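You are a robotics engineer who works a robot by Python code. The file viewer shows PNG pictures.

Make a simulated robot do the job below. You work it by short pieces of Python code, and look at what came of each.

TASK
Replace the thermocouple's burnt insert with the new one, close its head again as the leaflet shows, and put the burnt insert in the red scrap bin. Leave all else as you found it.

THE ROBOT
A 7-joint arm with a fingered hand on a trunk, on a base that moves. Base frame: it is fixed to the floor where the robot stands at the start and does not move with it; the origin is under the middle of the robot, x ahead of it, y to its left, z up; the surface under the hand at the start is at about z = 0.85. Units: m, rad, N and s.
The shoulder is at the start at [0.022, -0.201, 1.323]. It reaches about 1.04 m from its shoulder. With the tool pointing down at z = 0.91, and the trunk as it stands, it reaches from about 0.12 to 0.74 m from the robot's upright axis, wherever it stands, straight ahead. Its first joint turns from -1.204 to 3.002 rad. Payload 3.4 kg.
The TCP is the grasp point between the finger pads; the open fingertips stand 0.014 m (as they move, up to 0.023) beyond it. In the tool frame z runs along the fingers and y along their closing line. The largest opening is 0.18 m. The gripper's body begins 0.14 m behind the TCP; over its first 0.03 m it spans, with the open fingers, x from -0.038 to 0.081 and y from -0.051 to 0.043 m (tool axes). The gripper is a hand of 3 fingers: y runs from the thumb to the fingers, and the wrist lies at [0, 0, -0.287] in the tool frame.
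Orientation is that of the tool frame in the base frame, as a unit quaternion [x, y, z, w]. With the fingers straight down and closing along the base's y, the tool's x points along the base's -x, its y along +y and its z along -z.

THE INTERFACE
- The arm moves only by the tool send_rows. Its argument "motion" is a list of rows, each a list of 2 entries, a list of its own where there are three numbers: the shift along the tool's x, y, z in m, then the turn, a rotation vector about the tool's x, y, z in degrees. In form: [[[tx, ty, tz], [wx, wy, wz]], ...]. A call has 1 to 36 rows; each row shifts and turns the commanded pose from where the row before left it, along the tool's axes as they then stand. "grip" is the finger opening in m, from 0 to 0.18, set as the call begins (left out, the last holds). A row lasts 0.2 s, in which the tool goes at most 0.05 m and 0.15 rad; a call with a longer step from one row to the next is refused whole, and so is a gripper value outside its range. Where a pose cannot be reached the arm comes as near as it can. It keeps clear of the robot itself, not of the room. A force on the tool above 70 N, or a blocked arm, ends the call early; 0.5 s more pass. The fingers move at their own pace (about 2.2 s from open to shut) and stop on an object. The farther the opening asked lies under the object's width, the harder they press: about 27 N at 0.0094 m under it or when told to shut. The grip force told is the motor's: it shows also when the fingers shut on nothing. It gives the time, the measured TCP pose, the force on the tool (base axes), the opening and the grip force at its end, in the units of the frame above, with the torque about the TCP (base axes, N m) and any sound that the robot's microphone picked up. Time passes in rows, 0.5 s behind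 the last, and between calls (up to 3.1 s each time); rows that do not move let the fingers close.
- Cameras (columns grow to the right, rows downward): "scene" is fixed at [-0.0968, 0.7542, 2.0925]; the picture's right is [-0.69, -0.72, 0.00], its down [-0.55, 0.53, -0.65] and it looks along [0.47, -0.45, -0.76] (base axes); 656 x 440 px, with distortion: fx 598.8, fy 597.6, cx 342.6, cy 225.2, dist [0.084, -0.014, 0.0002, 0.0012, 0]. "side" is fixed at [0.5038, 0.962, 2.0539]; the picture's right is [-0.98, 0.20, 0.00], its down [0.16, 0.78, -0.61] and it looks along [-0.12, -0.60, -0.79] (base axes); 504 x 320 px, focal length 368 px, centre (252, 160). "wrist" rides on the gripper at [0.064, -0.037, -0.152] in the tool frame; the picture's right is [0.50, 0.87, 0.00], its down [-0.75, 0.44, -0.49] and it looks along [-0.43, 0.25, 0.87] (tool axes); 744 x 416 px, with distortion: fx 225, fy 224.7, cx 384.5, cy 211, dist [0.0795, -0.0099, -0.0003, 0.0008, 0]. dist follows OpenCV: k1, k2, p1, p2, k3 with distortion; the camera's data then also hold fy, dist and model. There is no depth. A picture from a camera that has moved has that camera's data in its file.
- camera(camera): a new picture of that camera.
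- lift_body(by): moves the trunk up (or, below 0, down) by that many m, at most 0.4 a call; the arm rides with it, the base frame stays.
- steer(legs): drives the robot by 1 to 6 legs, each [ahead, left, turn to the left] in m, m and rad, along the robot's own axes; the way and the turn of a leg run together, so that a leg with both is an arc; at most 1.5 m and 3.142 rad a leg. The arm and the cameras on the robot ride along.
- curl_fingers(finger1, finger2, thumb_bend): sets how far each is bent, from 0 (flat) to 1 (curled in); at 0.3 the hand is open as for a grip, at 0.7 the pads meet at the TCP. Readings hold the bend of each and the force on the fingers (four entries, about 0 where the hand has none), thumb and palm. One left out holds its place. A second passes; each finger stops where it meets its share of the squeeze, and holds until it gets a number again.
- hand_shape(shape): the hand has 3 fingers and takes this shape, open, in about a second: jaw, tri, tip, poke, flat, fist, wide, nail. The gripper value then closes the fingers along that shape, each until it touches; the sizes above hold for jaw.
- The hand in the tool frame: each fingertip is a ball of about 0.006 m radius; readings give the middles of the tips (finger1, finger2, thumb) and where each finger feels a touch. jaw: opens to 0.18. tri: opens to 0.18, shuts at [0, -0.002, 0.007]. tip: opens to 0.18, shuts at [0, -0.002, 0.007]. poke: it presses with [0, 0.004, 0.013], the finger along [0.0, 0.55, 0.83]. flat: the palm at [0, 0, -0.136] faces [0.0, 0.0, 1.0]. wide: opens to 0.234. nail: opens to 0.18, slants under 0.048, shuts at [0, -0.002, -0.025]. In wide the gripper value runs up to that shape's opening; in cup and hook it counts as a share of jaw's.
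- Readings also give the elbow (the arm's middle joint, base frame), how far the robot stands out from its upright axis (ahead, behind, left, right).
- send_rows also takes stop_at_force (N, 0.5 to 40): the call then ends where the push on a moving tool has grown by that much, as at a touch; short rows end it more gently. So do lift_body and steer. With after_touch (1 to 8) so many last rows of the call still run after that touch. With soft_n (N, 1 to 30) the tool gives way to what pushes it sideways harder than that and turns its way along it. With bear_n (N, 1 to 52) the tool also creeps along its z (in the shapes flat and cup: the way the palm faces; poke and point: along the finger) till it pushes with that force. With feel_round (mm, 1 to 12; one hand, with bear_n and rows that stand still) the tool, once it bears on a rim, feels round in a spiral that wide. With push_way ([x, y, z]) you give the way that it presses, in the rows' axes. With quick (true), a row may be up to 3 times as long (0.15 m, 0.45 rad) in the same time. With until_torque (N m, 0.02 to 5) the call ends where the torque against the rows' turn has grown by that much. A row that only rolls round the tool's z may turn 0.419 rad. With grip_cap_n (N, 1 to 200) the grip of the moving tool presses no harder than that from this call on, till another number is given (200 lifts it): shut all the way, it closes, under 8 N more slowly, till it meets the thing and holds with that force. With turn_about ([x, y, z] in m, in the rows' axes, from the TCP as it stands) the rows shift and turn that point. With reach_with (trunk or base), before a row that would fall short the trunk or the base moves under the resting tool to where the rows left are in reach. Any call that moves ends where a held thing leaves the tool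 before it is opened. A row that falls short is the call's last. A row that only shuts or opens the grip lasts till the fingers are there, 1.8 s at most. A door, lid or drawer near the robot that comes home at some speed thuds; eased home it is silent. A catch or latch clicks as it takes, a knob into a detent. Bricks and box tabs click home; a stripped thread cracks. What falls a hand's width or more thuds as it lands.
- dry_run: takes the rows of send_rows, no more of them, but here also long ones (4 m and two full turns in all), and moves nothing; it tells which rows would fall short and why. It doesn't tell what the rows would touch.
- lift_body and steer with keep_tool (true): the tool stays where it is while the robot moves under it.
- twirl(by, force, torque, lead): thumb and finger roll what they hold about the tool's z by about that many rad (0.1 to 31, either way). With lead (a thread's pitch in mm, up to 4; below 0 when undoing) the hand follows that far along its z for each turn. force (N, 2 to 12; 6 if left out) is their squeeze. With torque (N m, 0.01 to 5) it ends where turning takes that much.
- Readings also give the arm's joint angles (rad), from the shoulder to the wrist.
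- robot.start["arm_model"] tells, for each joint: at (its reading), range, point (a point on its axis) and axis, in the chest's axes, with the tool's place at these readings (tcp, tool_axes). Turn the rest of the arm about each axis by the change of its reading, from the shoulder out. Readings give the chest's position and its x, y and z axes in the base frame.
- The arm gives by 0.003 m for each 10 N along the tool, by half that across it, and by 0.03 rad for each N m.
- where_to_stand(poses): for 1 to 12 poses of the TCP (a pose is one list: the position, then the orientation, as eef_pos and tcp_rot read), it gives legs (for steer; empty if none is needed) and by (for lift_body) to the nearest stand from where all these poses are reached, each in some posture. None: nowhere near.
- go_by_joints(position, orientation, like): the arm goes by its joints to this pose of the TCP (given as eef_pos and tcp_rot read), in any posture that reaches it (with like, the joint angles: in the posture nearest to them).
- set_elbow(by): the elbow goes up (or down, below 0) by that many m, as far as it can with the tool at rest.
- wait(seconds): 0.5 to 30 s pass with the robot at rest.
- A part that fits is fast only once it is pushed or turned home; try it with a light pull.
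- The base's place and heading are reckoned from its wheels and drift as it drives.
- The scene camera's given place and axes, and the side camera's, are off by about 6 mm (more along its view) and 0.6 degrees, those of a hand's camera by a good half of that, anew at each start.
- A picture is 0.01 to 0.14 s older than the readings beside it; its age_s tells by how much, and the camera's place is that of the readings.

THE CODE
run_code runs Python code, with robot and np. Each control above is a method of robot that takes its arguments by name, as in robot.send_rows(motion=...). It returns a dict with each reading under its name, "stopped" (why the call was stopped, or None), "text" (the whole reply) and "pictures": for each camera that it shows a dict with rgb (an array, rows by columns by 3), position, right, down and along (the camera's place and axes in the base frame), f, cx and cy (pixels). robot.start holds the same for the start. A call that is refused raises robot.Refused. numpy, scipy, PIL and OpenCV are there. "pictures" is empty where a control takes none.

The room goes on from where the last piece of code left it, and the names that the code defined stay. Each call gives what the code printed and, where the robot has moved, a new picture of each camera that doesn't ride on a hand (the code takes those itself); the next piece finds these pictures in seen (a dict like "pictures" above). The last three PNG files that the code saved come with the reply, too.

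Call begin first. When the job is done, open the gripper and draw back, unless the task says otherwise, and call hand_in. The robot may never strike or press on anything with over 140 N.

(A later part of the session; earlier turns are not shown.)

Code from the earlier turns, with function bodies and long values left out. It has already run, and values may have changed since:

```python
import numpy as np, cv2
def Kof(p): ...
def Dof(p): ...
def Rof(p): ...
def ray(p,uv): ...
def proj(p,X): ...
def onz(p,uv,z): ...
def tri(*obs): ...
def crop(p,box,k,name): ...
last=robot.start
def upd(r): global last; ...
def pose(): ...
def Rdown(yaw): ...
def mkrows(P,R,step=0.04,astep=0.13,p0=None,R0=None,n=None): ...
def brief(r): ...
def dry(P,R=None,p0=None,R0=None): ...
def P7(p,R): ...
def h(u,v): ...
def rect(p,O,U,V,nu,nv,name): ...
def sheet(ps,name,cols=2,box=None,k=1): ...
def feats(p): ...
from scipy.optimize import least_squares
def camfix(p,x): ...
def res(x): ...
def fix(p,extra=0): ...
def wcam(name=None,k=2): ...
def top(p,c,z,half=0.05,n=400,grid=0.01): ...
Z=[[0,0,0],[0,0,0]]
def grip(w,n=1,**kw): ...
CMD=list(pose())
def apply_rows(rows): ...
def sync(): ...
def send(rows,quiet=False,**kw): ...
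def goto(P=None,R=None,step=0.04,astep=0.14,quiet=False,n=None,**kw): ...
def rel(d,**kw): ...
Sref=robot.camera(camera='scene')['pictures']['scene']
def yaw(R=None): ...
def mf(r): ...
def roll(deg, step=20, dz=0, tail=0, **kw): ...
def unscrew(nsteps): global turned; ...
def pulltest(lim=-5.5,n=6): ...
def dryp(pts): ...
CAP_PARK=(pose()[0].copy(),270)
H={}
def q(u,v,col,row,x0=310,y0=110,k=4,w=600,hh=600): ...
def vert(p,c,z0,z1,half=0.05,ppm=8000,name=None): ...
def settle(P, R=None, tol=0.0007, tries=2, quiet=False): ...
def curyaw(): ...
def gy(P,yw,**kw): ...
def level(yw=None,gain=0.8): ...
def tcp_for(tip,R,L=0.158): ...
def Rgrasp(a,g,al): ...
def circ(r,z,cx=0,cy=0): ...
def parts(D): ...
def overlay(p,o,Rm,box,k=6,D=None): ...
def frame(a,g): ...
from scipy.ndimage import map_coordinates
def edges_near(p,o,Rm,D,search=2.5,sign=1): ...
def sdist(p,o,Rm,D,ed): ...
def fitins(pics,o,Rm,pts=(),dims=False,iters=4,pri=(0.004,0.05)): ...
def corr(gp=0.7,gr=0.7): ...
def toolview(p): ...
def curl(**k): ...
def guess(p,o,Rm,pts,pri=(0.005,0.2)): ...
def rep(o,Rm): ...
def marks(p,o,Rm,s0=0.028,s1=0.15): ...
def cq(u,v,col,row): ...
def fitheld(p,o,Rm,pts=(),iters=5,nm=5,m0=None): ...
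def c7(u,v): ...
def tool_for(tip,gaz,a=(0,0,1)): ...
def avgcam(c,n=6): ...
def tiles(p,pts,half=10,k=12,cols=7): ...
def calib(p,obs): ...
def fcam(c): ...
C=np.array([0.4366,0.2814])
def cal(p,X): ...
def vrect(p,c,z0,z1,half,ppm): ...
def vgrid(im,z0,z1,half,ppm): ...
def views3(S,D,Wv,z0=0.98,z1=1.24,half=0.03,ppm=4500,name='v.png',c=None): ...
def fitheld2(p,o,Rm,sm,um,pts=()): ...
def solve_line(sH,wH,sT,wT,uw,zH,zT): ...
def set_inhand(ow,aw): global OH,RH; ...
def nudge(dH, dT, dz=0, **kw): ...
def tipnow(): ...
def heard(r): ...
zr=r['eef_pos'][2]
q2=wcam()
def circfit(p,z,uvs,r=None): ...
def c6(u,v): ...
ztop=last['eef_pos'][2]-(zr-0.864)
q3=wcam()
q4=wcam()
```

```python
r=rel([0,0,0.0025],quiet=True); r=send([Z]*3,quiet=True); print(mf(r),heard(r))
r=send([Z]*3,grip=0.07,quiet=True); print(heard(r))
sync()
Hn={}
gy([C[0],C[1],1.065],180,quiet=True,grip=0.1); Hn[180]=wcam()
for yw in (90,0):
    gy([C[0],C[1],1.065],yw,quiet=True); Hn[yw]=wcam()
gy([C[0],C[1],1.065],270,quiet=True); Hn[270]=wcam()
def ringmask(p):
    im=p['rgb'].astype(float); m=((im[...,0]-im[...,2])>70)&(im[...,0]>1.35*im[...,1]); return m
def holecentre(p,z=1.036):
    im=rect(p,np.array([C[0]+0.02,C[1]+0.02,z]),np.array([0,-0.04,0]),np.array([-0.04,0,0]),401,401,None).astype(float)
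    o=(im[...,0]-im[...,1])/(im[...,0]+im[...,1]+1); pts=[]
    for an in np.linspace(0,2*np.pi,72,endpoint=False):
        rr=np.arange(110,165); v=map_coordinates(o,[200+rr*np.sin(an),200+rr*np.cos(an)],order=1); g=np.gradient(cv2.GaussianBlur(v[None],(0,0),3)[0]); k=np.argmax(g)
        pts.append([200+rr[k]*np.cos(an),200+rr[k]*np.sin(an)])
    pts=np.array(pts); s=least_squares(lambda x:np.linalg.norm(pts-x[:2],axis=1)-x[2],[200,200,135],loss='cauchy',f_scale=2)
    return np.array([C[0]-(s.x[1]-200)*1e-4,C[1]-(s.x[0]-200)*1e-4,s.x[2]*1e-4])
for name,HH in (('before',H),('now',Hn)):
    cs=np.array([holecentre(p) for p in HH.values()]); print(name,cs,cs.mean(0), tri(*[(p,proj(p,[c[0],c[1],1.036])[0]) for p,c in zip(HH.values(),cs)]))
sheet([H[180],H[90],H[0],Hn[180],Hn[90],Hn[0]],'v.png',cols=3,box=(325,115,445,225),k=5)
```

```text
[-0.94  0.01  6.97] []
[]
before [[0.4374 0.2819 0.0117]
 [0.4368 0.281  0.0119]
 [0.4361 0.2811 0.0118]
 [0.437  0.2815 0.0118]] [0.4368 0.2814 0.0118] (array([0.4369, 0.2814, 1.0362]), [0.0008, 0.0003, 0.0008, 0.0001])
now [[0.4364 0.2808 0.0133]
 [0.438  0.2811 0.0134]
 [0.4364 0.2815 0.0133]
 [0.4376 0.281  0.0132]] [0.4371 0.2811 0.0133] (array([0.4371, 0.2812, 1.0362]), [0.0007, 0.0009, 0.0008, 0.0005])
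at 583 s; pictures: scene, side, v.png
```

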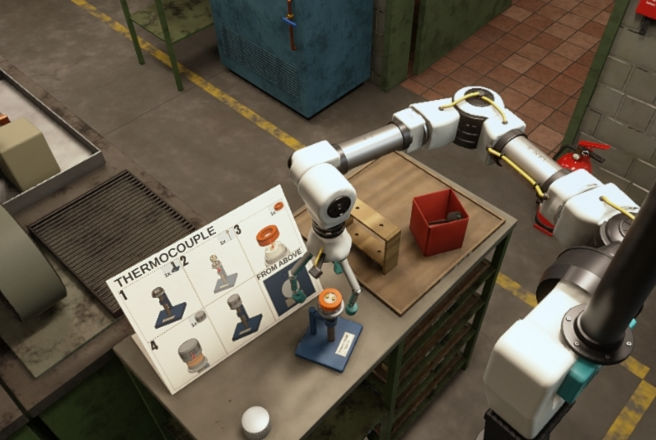

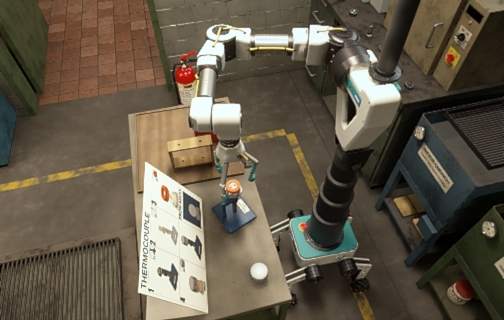

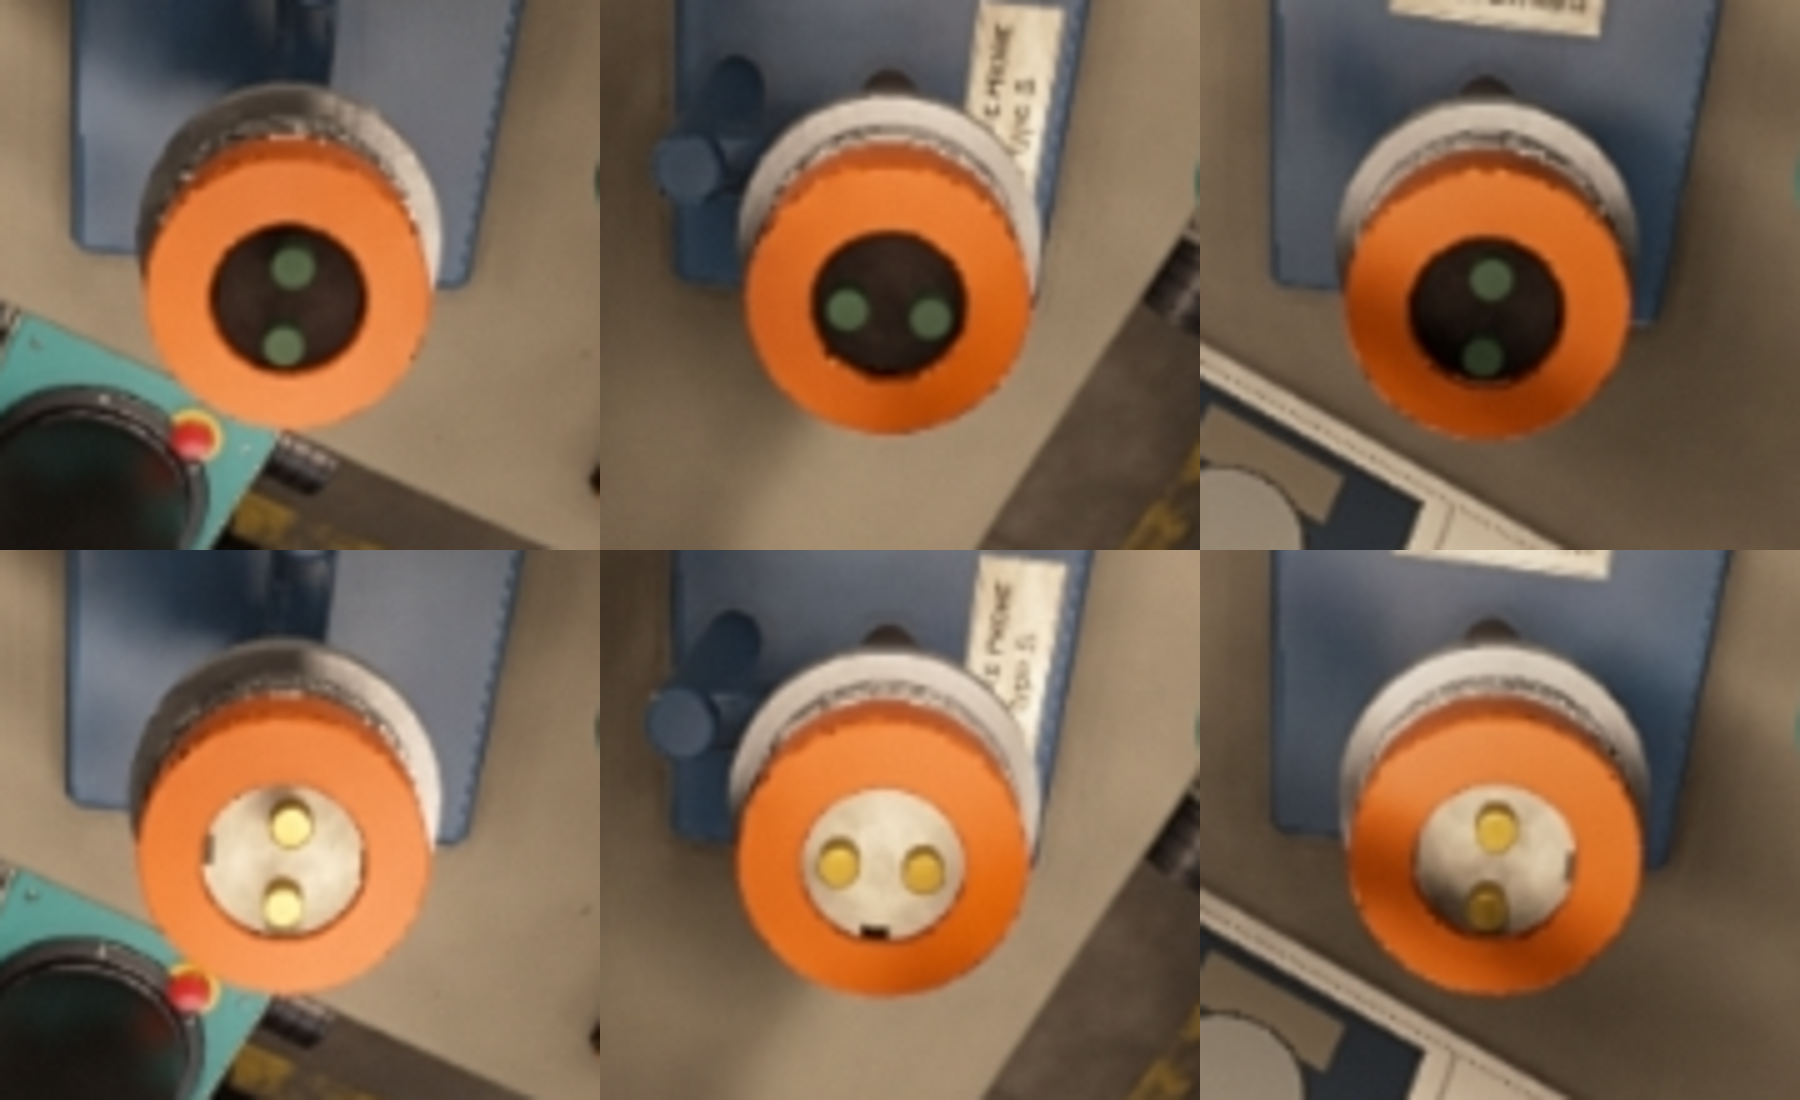

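```python
C=np.array([0.4369,0.2813])
gy([C[0],C[1],1.10],270,quiet=True,grip=0.085)
gy([CAP_PARK[0][0],CAP_PARK[0][1],1.09],270,quiet=True)
gy([CAP_PARK[0][0],CAP_PARK[0][1],0.92],270,step=0.03); Q2=wcam()
sheet([top(Q2,CAP_PARK[0],0.890,half=0.04,n=640)],'t.png',cols=1)
```

```text
{'stopped': None, 'eef_pos': [0.4013, 0.5305, 0.9147], 'tcp_rot': [0.708, 0.706, 0.002, 0.0], 'ft_force': [-0.2, 0.3, -0.2], 'ft_torque': [-0.01, -0.02, -0.01], 'gripper_width': 0.084, 'grip_force': 0.1, 'finger forces': [0.0, 0.0, 0.1, 0.0, 0.0, 0.1], 'joint angles': [1.377, -0.333, -1.705, 1.035, -1.702, 1.414, -1.749]}
   >> ["joints allow a turn about the tool's z of: [4.712, -1.222]"]
   err mm [ 1.8  1.3 -5.3] deg [ 0.16 -0.16 -0.16]
at 588 s; pictures: scene, side, t.png
```

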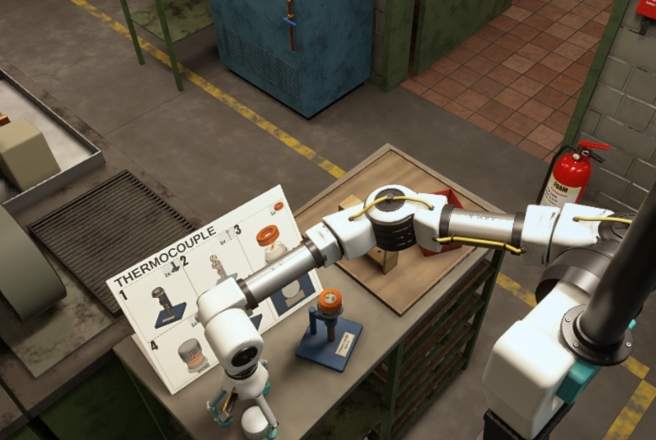

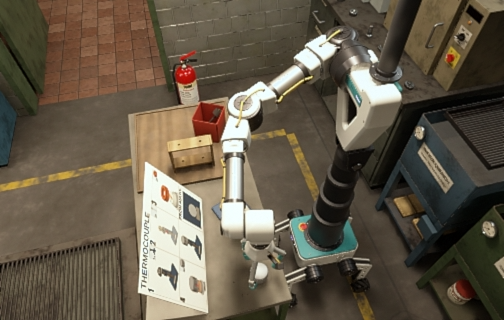

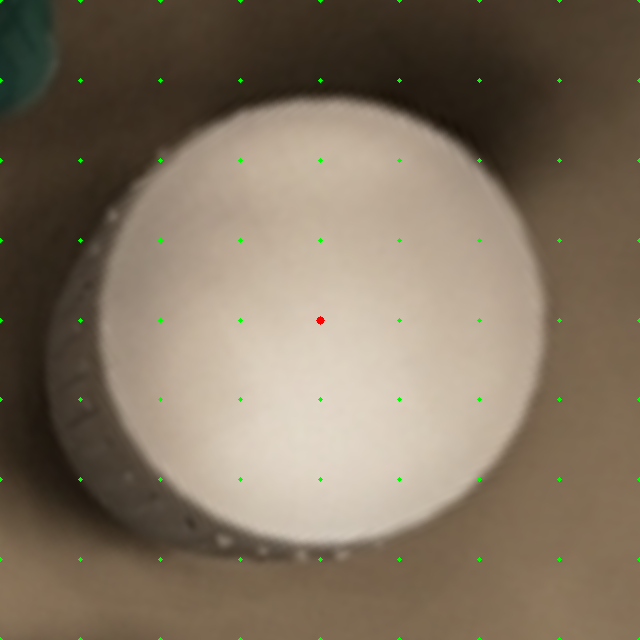

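```python
corr(0.85,0.6)
goto([0.3996,0.529,0.876],Rdown(270),step=0.006,stop_at_force=4)
send([Z]*2,grip=0.064,quiet=True)
r=send([Z]*5,grip=0.0,grip_cap_n=15); zc0=r['eef_pos'][2]
rel([0,0,0.03],step=0.006,quiet=True)
gy([0.40,0.53,1.11],270,quiet=True)
gy([C[0],C[1],1.11],300,quiet=True,step=0.03)
corr(0.6,0.7)
r=gy([C[0],C[1],1.072],300,step=0.008,stop_at_force=3)
k1=wcam()
S3=fcam('scene');D3=fcam('side')
sheet([k1],'v.png',cols=1,box=(320,115,450,245),k=6)
views3(S3,D3,k1,z0=0.97,z1=1.13,name='v2.png',half=0.04)
```

```text
{'stopped': None, 'eef_pos': [0.3997, 0.5258, 0.8784], 'tcp_rot': [0.708, 0.706, 0.002, 0.0], 'ft_force': [0.2, 0.9, 0.6], 'ft_torque': [-0.02, 0.02, -0.01], 'gripper_width': 0.084, 'grip_force': 0.2, 'finger forces': [0.0, 0.1, 0.0, 0.1, 0.0, 0.0], 'joint angles': [1.325, -0.337, -1.745, 1.002, -1.73, 1.367, -1.765]}
   >> ["joints allow a turn about the tool's z of: [4.887, -1.222]"]
   err mm [ 0.1 -3.2  2.4] deg [ 0.16 -0.16 -0.16]
{'stopped': None, 'eef_pos': [0.3996, 0.526, 0.878], 'tcp_rot': [0.708, 0.706, 0.002, 0.0], 'ft_force': [0.5, -0.3, -0.2], 'ft_torque': [0.0, -0.02, -0.03], 'gripper_width': 0.0541, 'grip_force': 14.9, 'finger forces': [13.9, 13.2, 0.1, 0.0, 14.8, 0.0], 'joint angles': [1.323, -0.337, -1.745, 1.002, -1.73, 1.365, -1.765]}
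   >> ['mean force: [-0.14, -0.18, -0.02]', 'touch: [[0.0263, 0.0142, 0.0065], [-0.0239, 0.0139, 0.0064], [0.0, -0.0294, 0.0064]]', "joints allow a turn about the tool's z of: [4.887, -1.222]"]
   err mm [ 0. -3.  2.] deg [ 0.16 -0.16 -0.16]
{'stopped': None, 'eef_pos': [0.4376, 0.2816, 1.0712], 'tcp_rot': [0.497, 0.868, -0.002, 0.002], 'ft_force': [0.5, 0.2, -1.0], 'ft_torque': [0.0, -0.01, -0.02], 'gripper_width': 0.0535, 'grip_force': 15.5, 'finger forces': [14.4, 13.5, 0.0, 0.1, 15.4, 0.0], 'joint angles': [1.585, 0.323, -1.496, 1.698, -1.56, 1.653, -2.295]}
   >> ['touch: [[0.0253, 0.014, 0.007], [-0.0234, 0.013, 0.0073], [-0.0005, -0.0291, 0.007]]', "joints allow a turn about the tool's z of: [5.236, -0.698]"]
   err mm [ 0.7  0.3 -0.8] deg [-0.31 -0.08  0.41]
u [-0.6674 -0.7447  0.    ]
u [-0.9951  0.0994  0.    ]
u [-0.4959 -0.8684  0.    ]
at 602 s; pictures: scene, side, v.png, v2.png
```

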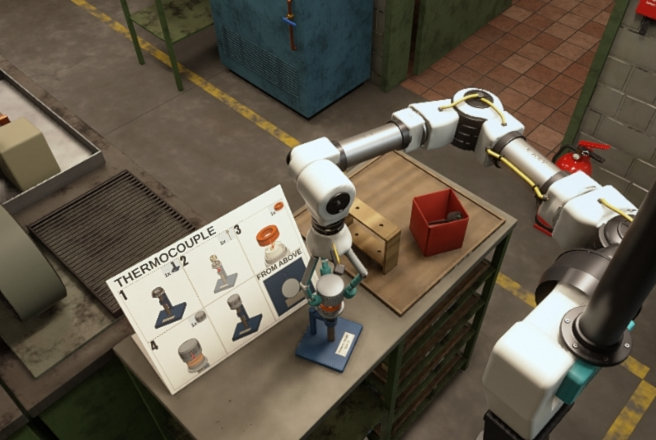

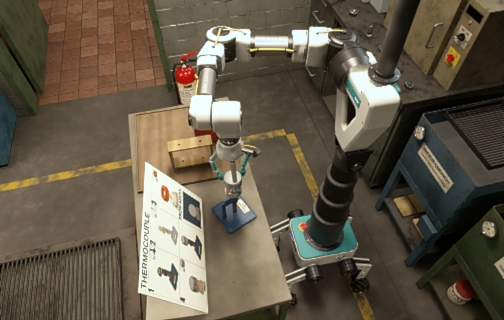

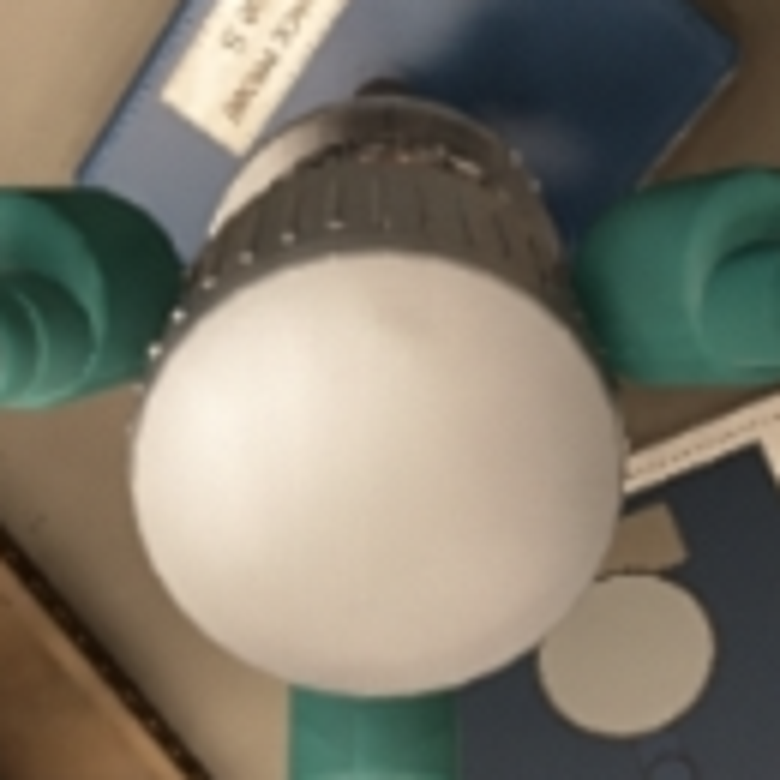

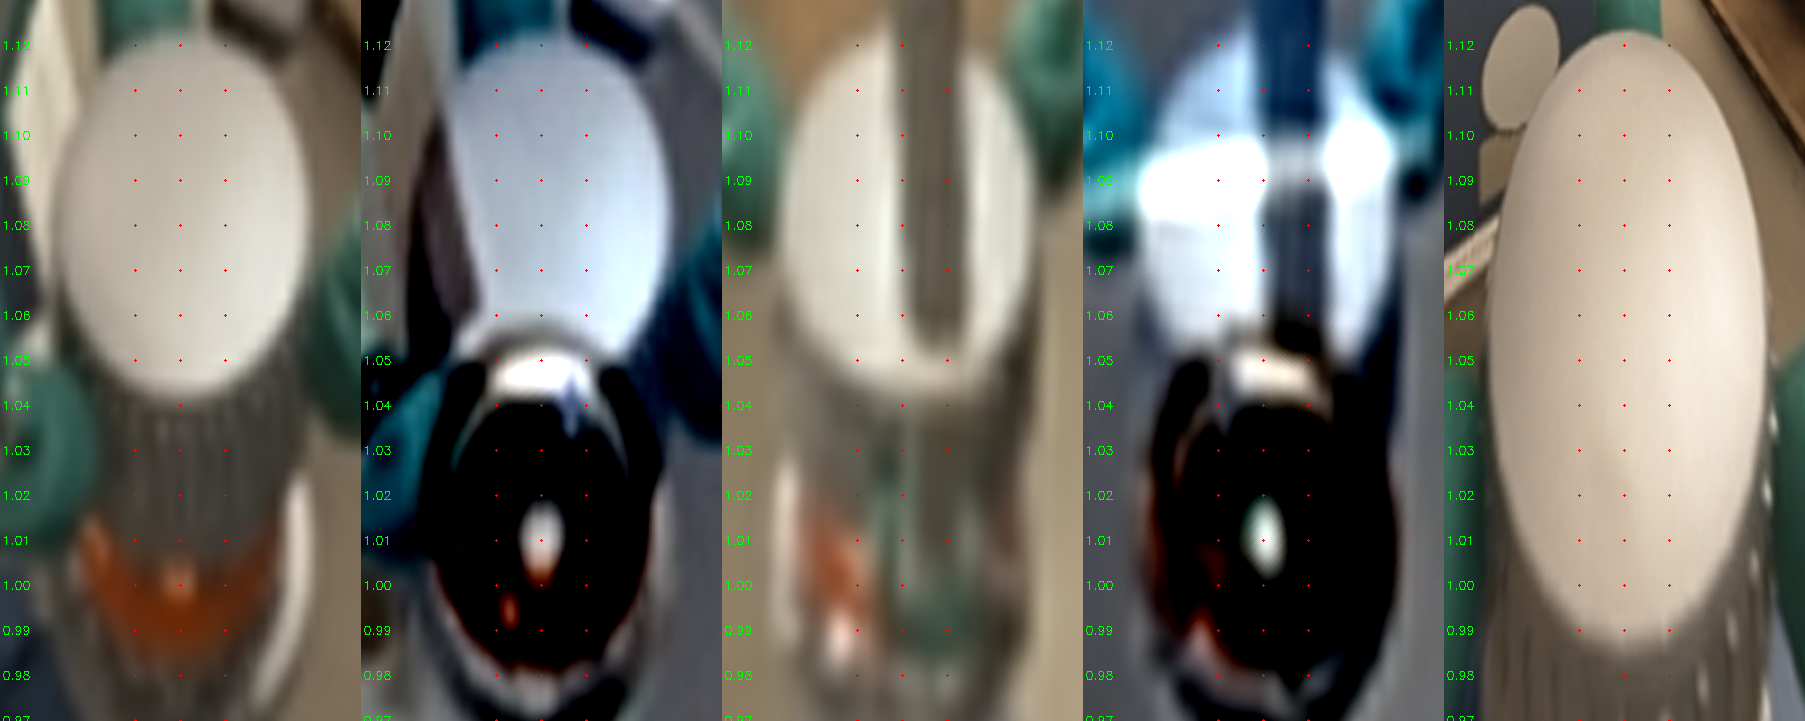

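```python
corr(0,0.7)
goto(CMD[0]+[0.001,0,-0.002],Rdown(300),quiet=True)
r=rel([0,0,-0.04],step=0.0012,stop_at_force=3)
r=send([Z]*4)
k2=wcam()
sheet([k2],'v.png',cols=1,box=(320,115,450,245),k=6)
```

```text
resync [-0.      0.0003  0.0109] [ 0.0005  0.0089 -0.0028]
{'stopped': "stopped in row 27: the force on the tool changed by as much as was asked; the commanded pose now lies on the row's line, as far along as the tool got", 'eef_pos': [0.4379, 0.2816, 1.0409], 'tcp_rot': [0.501, 0.865, -0.002, -0.004], 'ft_force': [0.9, 0.1, 0.9], 'ft_torque': [-0.03, 0.0, -0.02], 'gripper_width': 0.0535, 'grip_force': 15.0, 'finger forces': [15.3, 14.2, 0.0, 0.1, 15.0, 0.1], 'joint angles': [1.539, 0.325, -1.522, 1.693, -1.6, 1.613, -2.295]}
   >> ['touch: [[0.0243, 0.0139, 0.0074], [-0.0253, 0.0125, 0.0071], [0.0008, -0.0292, 0.0067]]', "joints allow a turn about the tool's z of: [5.411, -0.698]", "stopped in row 27: the force on the tool changed by as much as was asked; the commanded pose now lies on the row's line, as far along as the tool got"]
   err mm [-0.   0.3 10.9] deg [ 0.03  0.51 -0.16]
{'stopped': None, 'eef_pos': [0.4379, 0.2817, 1.041], 'tcp_rot': [0.501, 0.865, -0.002, -0.004], 'ft_force': [1.0, -1.2, -0.5], 'ft_torque': [0.0, -0.03, -0.03], 'gripper_width': 0.0535, 'grip_force': 14.6, 'finger forces': [15.3, 14.3, 0.1, 0.1, 15.1, 0.1], 'joint angles': [1.539, 0.325, -1.522, 1.693, -1.6, 1.613, -2.295]}
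   >> ['mean force: [0.99, -0.65, 0.09]', 'touch: [[0.025, 0.0142, 0.0067], [-0.0255, 0.0132, 0.007], [-0.0001, -0.0295, 0.0073]]', "joints allow a turn about the tool's z of: [5.411, -0.698]"]
   err mm [0.  0.1 0.1] deg [ 0. -0.  0.]
at 609 s; pictures: scene, side, v.png
```

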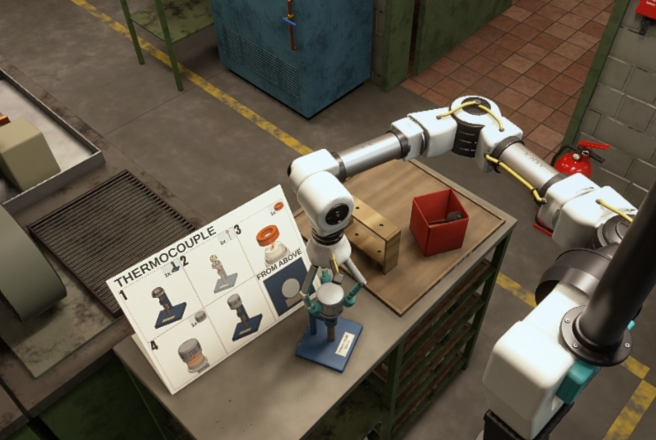

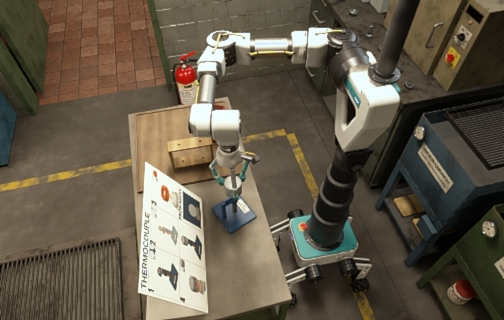

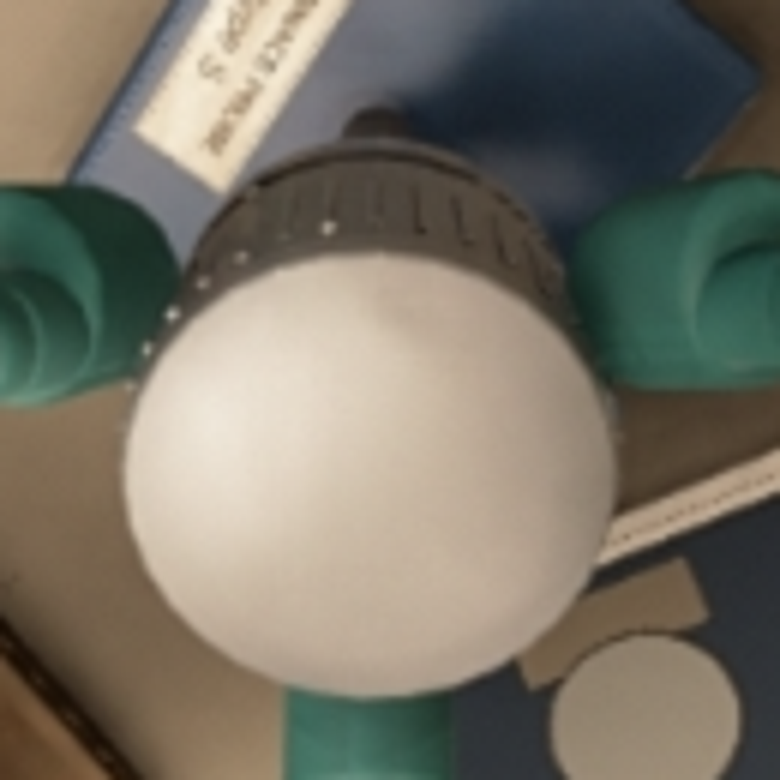

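```python
print(CMD, pose())
```

```text
[array([0.4379, 0.2816, 1.0409]), Rotation.from_matrix(array([[-0.4976,  0.8674, -0.0089],
                            [ 0.8674,  0.4976,  0.0005],
                            [ 0.0049, -0.0075, -1.    ]]))] (array([0.4379, 0.2817, 1.041 ]), Rotation.from_matrix(array([[-0.4976,  0.8674, -0.0089],
                            [ 0.8674,  0.4976,  0.0005],
                            [ 0.0049, -0.0075, -1.    ]])))
at 609 s; pictures: none, as the robot has not moved
```

```python
w=wcam('w.png'); S=fcam('scene'); D=fcam('side')
print(proj(S,np.array([C[0],C[1],1.02])), proj(D,np.array([C[0],C[1],1.02])))
u=np.array(proj(S,np.array([C[0],C[1],1.02]))).ravel(); b=(int(u[0]-60),int(u[1]-60),int(u[0]+60),int(u[1]+60))
sheet([Sref,S],'s.png',2,b,5)
u=np.array(proj(D,np.array([C[0],C[1],1.02]))).ravel(); b=(int(u[0]-50),int(u[1]-50),int(u[0]+50),int(u[1]+50))
sheet([D],'d.png',1,b,6)
print(last['text'])
```

```text
[[329.9673 301.8319]] [[232.6603 187.6977]]
clock: 609.0
eef_pos: [0.4379, 0.2817, 1.041]
tcp_rot: [0.501, 0.865, -0.002, -0.004]
ft_force: [1.0, -1.2, -0.5]
mean force: [0.99, -0.65, 0.09]
ft_torque: [0.0, -0.03, -0.03]
gripper_width: 0.0535
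grip_force: 14.6
shape: jaw
bend: [0.59, 0.59, 0.58]
finger forces: [15.3, 14.3, 0.1, 0.1, 15.1, 0.1]
fingertips: [[0.0279, 0.016, 0.0069], [-0.0281, 0.0152, 0.0068], [-0.0004, -0.0331, 0.0069]]
touch: [[0.025, 0.0142, 0.0067], [-0.0255, 0.0132, 0.007], [-0.0001, -0.0295, 0.0073]]
joint angles: [1.539, 0.325, -1.522, 1.693, -1.6, 1.613, -2.295]
elbow: [0.3973, -0.0704, 1.3155]
joints allow a turn about the tool's z of: [5.411, -0.698]
trunk travel left (down, up): [-0.435, 0.107]
robot x, y, heading: [0.0014, 0.2267, -0.001]
stands out: [0.548, 0.273, 0.258, 0.36]
chest position: [0.0067, 0.2199, 1.3285]
chest axes: [[0.9999, 0.0001, -0.0102], [-0.0001, 1.0, 0.0027], [0.0102, -0.0027, 0.9999]]
at 609 s; pictures: w.png, s.png, d.png
```

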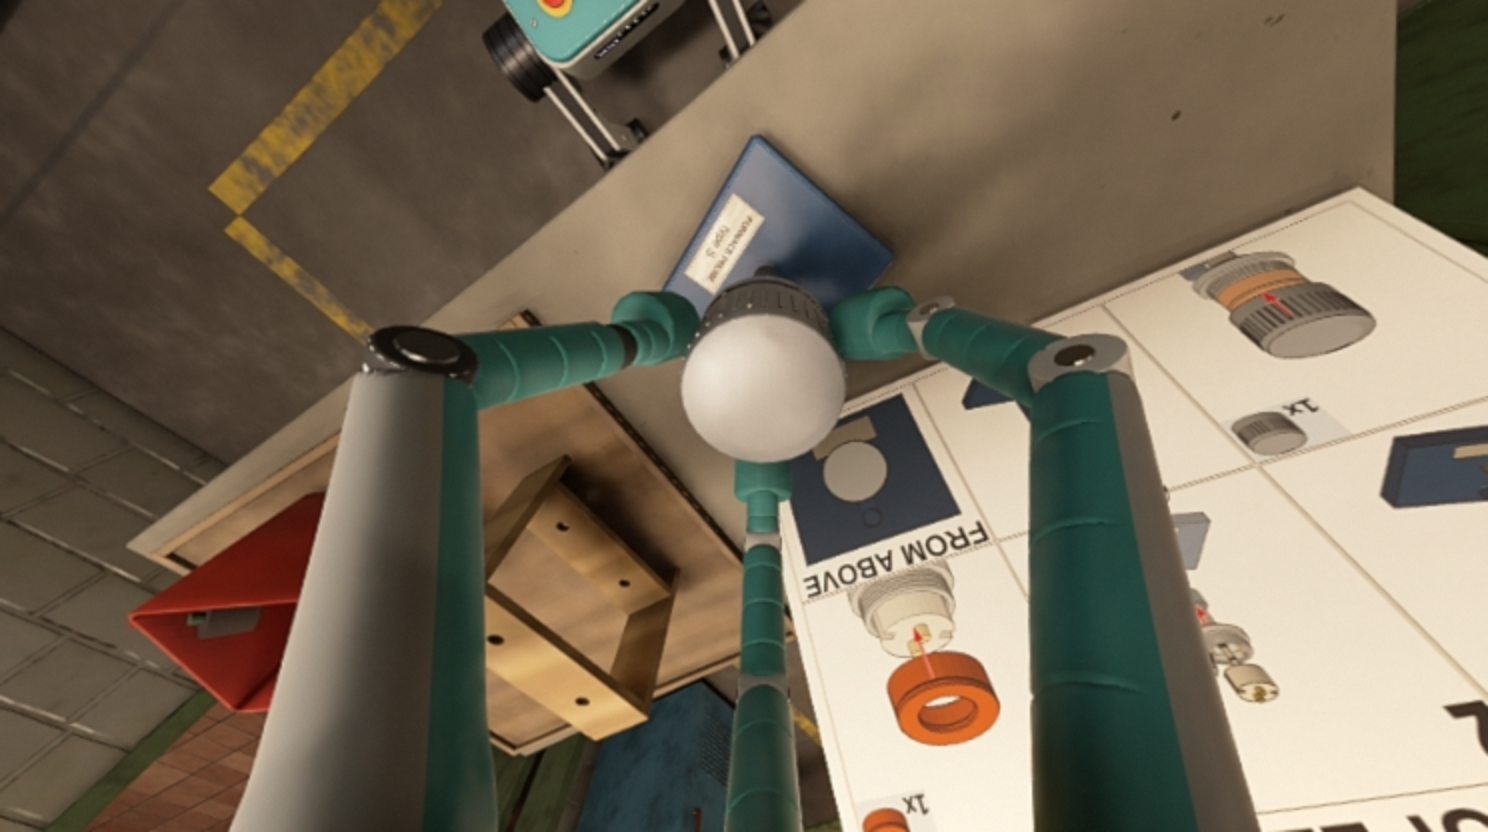

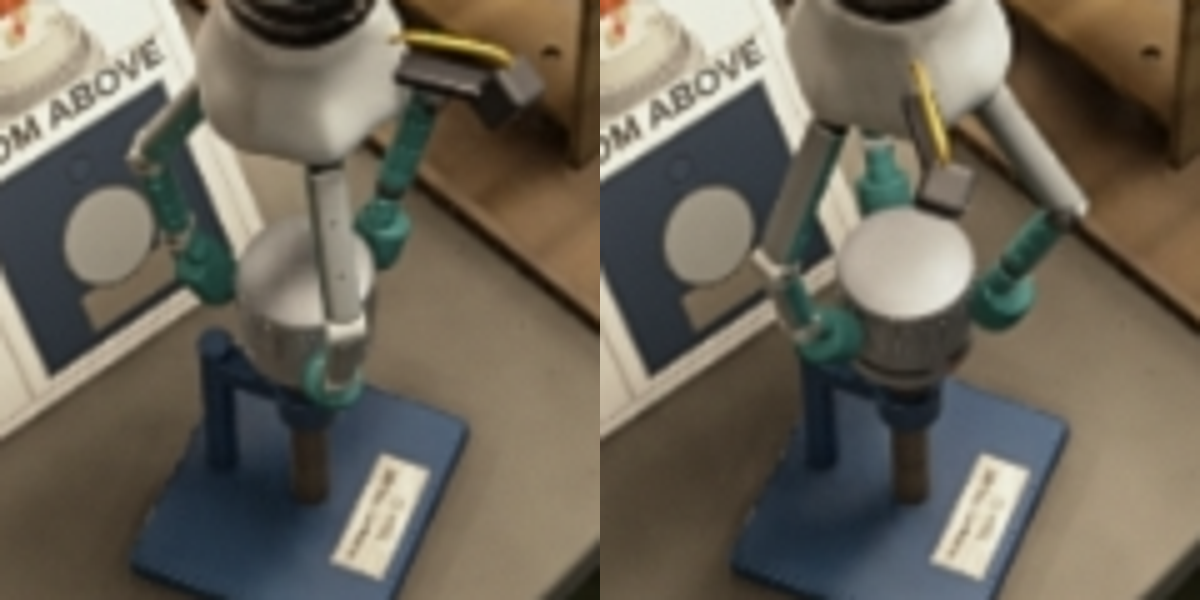

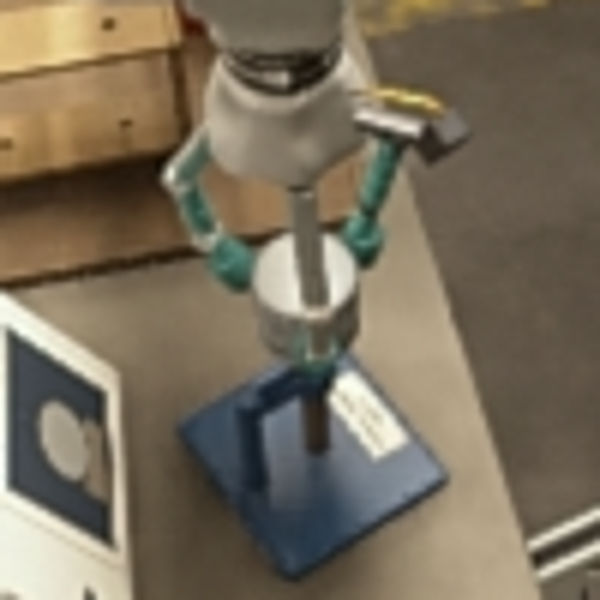

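```python
r=level(300); print(r['eef_pos'],r['tcp_rot'],mf(r))
for i in range(9):
    r=send([[[0,0,0.0008],[0,0,0]]]+[Z]*3,quiet=True)
    print(np.round(CMD[0],4),r['eef_pos'],mf(r),r['ft_torque'],heard(r))
    if mf(r)[2]>3.5: break
```

```text
[0.4379, 0.2817, 1.041] [0.499, 0.867, 0.003, 0.001] [-0.1 -0.8  0.4]
[0.4379 0.2816 1.0401] [0.4379, 0.2816, 1.0408] [ 0.97 -1.43  1.61] [-0.02, 0.08, -0.03] []
[0.4379 0.2816 1.0393] [0.4379, 0.2816, 1.0408] [ 1.31 -1.32  2.14] [-0.01, 0.07, -0.06] []
[0.4379 0.2816 1.0385] [0.438, 0.2816, 1.0405] [ 0.65 -0.82  3.81] [-0.03, 0.05, 0.0] []
at 612 s; pictures: scene, side
```

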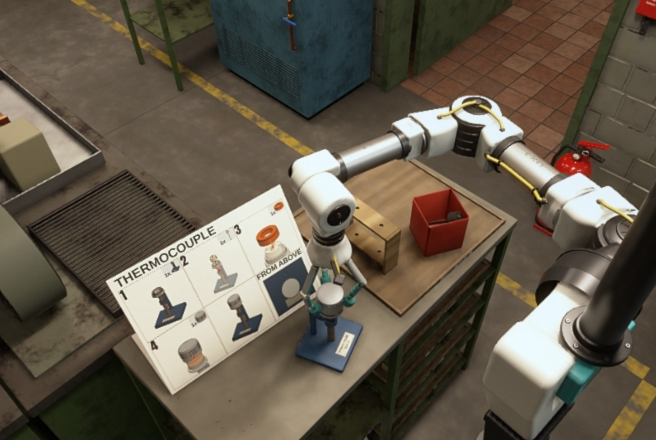

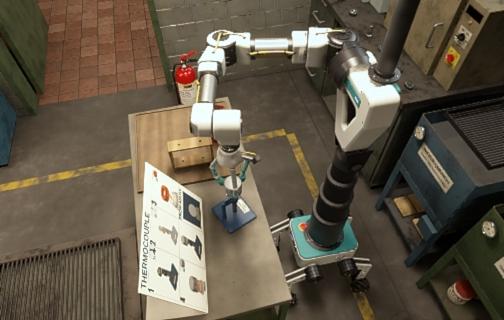

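```python
P0=CMD[0].copy()
for d in [(0.001,0),(0.002,0),(0,0),(-0.001,0),(-0.002,0),(0,0),(0,0.001),(0,0.002),(0,0),(0,-0.001),(0,-0.002),(0,0)]:
    goto(P0+np.array([d[0],d[1],0]),Rdown(300),quiet=True)
    r=send([Z]*3,quiet=True)
    print(d,r['eef_pos'],mf(r),r['ft_torque'],heard(r))
```

```text
(0.001, 0) [0.438, 0.2816, 1.0407] [ 0.42 -0.12  2.67] [-0.04, 0.05, -0.02] []
(0.002, 0) [0.4391, 0.2819, 1.0392] [-1.6  -0.63  4.14] [0.03, 0.14, -0.05] []
(0, 0) [0.4382, 0.2816, 1.0397] [ 1.63 -0.33  4.37] [-0.03, 0.04, -0.09] []
(-0.001, 0) [0.4379, 0.2816, 1.0397] [ 2.81 -0.39  4.65] [-0.01, 0.09, 0.0] []
(-0.002, 0) [0.4368, 0.2813, 1.0408] [ 4.13 -0.97  3.03] [-0.01, 0.01, 0.03] []
(0, 0) [0.4371, 0.2813, 1.0407] [ 1.43 -0.61  4.73] [-0.02, 0.09, 0.02] []
(0, 0.001) [0.4373, 0.2815, 1.0406] [ 1.01 -2.47  4.75] [-0.03, 0.08, 0.06] []
(0, 0.002) [0.4372, 0.2817, 1.0406] [ 1.61 -3.84  5.27] [-0.04, 0.08, 0.04] []
(0, 0) [0.4372, 0.2815, 1.0408] [ 1.55 -2.17  3.33] [-0.05, 0.05, 0.02] []
(0, -0.001) [0.4371, 0.2812, 1.0408] [1.23 0.63 2.48] [0.03, 0.08, -0.05] []
(0, -0.002) [0.4376, 0.2815, 1.0404] [0.35 2.61 2.34] [0.05, 0.07, -0.08] []
(0, 0) [0.4378, 0.282, 1.0405] [ 0.54 -0.29  3.47] [-0.01, 0.02, 0.0] []
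at 626 s; pictures: scene, side
```

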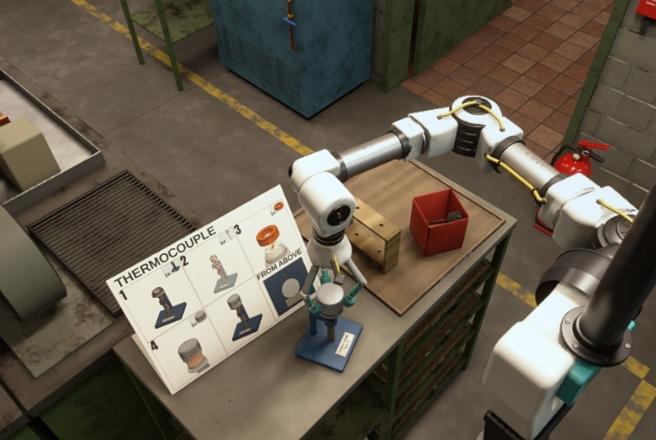

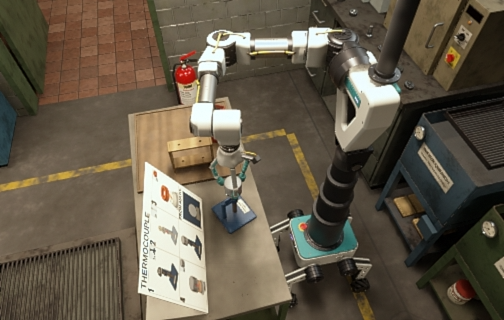

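```python
def screw_steps(y_to,stp=30,fz=3.5,tq=0.25):
    while curyaw()-y_to>5:
        d=min(stp,curyaw()-y_to)
        f=mf(last)
        # follow forces: vertical to fz, lateral to zero
        dz=float(np.clip((f[2]-fz)*0.00025,-0.001,0.001))-0.000125*d/30
        dxy=np.clip(f[:2]*0.0002,-0.0006,0.0006)*(np.abs(f[:2])>0.8)
        dl=CMD[1].inv().apply([dxy[0],dxy[1],dz])
        r=send([[list(dl),[0,0,d/2]],[[0,0,0],[0,0,d/2]]]+[Z]*3,quiet=True,until_torque=tq)
        print(round(curyaw()),np.round(CMD[0],4),r['eef_pos'],mf(r),r['ft_torque'],r['gripper_width'],r['stopped'],heard(r))
        if r['stopped']: return r
    return r
r=screw_steps(90)
```

```text
270 [0.4379 0.2816 1.0384] [0.4374, 0.2816, 1.0402] [ 0.74 -2.27  2.99] [-0.01, 0.04, 0.03] 0.054 None []
240 [0.4379 0.2811 1.0381] [0.4371, 0.2813, 1.04] [-1.83 -1.61  3.27] [0.03, 0.04, 0.05] 0.054 None []
210 [0.4375 0.2808 1.0379] [0.4367, 0.2792, 1.039] [-0.85 -2.13  5.28] [-0.03, 0.01, 0.02] 0.054 None []
180 [0.4374 0.2804 1.0383] [0.4363, 0.2794, 1.0391] [-2.19 -0.89  2.64] [-0.03, -0.02, 0.06] 0.054 None []
150 [0.4369 0.2802 1.0379] [0.4343, 0.2806, 1.0392] [-0.37  1.48  2.89] [0.02, -0.01, 0.04] 0.0541 None []
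120 [0.4369 0.2805 1.0376] [0.4358, 0.2823, 1.0396] [-2.33  1.64  2.85] [-0.04, 0.05, 0.02] 0.0541 None []
90 [0.4365 0.2808 1.0373] [0.436, 0.2827, 1.0394] [-1.65  2.93  2.71] [0.01, 0.02, 0.02] 0.0541 None []
at 633 s; pictures: scene, side
```

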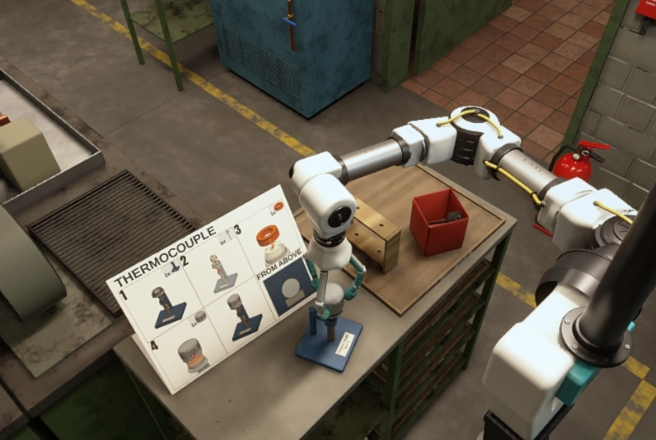

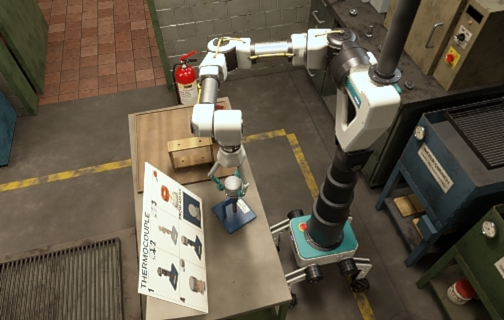

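```python
r=screw_steps(0)
z_before=CMD[0][2]
ok=pulltest(-4.0,9); print('held',ok)
w=wcam('w.png')
```

```text
60 [0.4361 0.2814 1.037 ] [0.4364, 0.2831, 1.0393] [1.46 2.76 4.13] [-0.05, 0.0, 0.03] 0.0541 None []
30 [0.4364 0.282  1.0371] [0.436, 0.2824, 1.038] [1.34 2.56 2.65] [-0.06, 0.03, 0.04] 0.0538 None []
0 [0.4367 0.2825 1.0367] [0.4363, 0.2822, 1.0377] [2.61 0.99 4.9 ] [-0.05, 0.0, 0.04] 0.0538 None []
pull [0.4367 0.2825 1.0373] [0.4363, 0.2821, 1.0378] [2.88 1.61 3.54] [-0.02, 0.01, 0.01]
pull [0.4367 0.2825 1.0379] [0.4362, 0.2821, 1.038] [2.92 1.64 1.45] [-0.02, 0.0, 0.02]
pull [0.4367 0.2825 1.0385] [0.4363, 0.2822, 1.038] [1.49 0.63 0.37] [-0.01, 0.0, 0.01]
pull [0.4367 0.2825 1.0391] [0.4363, 0.2823, 1.0381] [2.07 0.37 0.04] [-0.03, 0.02, 0.02]
pull [0.4367 0.2825 1.0397] [0.4362, 0.2822, 1.0383] [ 2.79  0.47 -1.69] [0.02, 0.01, 0.02]
pull [0.4367 0.2825 1.0403] [0.4368, 0.2825, 1.0389] [ 1.65  0.26 -4.05] [-0.02, -0.02, 0.01]
held True
at 642 s; pictures: scene, side, w.png
```

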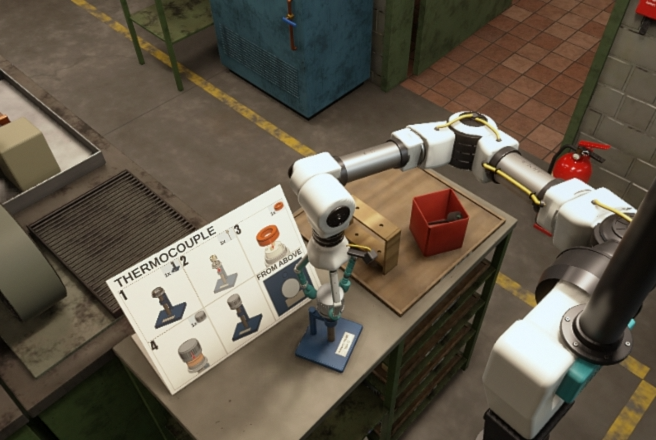

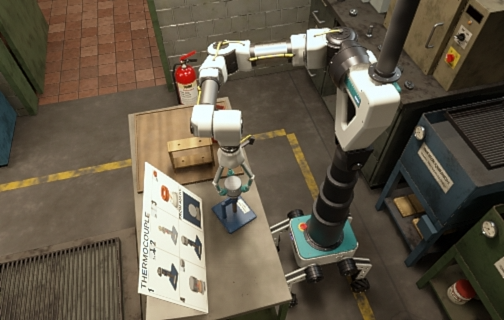

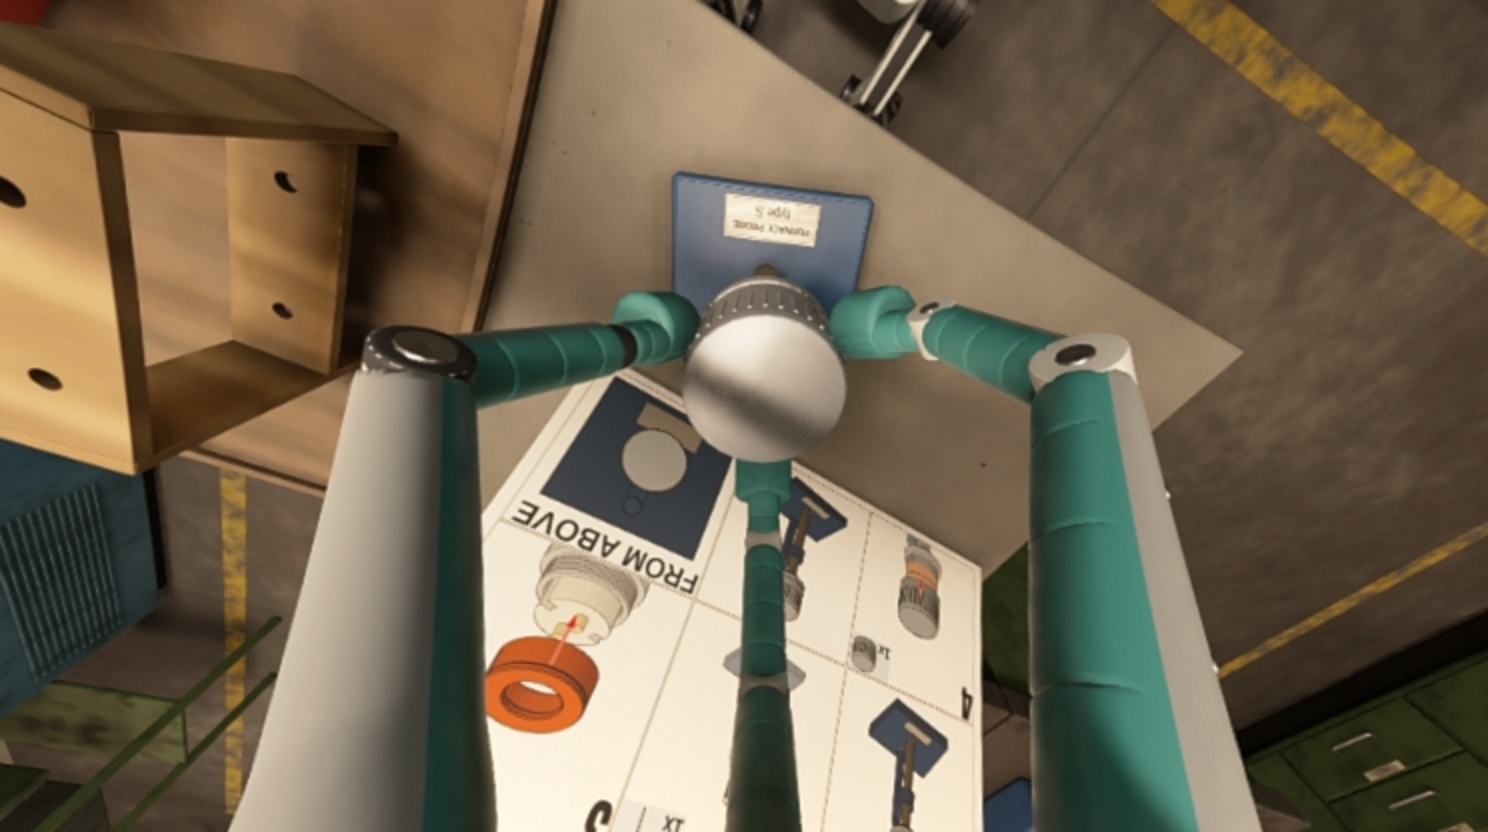

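```python
send([[[0,0,0.0015],[0,0,0]]]+[Z]*2,quiet=True)
def rewind(z,cap=18):
    r=send([Z]*2,grip=0.08,quiet=True); print('open',r['gripper_width'],mf(r))
    r=roll(300-curyaw(),quiet=True); print('back',round(curyaw()),r['stopped'],r['eef_pos'])
    corr(); r=goto(np.array([0.4378,0.2816,z]),Rdown(300),quiet=True); r=send([Z]*2,quiet=True); print(r['eef_pos'],r['tcp_rot'],r['ft_force'])
    r=send([Z]*2,grip=0.063,quiet=True)
    r=send([Z]*4,grip=0.0,grip_cap_n=cap,quiet=True); print('grip',r['gripper_width'],r['finger forces'],r['eef_pos'],mf(r))
    return r
r=rewind(1.036)
S=fcam('scene'); u=np.array(proj(S,np.array([C[0],C[1],1.02]))).ravel(); bS=(int(u[0]-60),int(u[1]-60),int(u[0]+60),int(u[1]+60))
sheet([Sref,S],'s.png',2,bS,5)
```

```text
open 0.0792 [ 0.71  0.1  -0.36]
back 300 None [0.4367, 0.282, 1.0381]
[0.4385, 0.283, 1.0368] [0.501, 0.865, 0.001, 0.0] [0.1, -0.1, -0.6]
grip 0.0539 [16.2, 16.1, 0.1, 0.0, 19.1, 0.1] [0.4384, 0.2815, 1.0362] [-1.1  -0.85 -0.03]
at 652 s; pictures: scene, side, s.png
```

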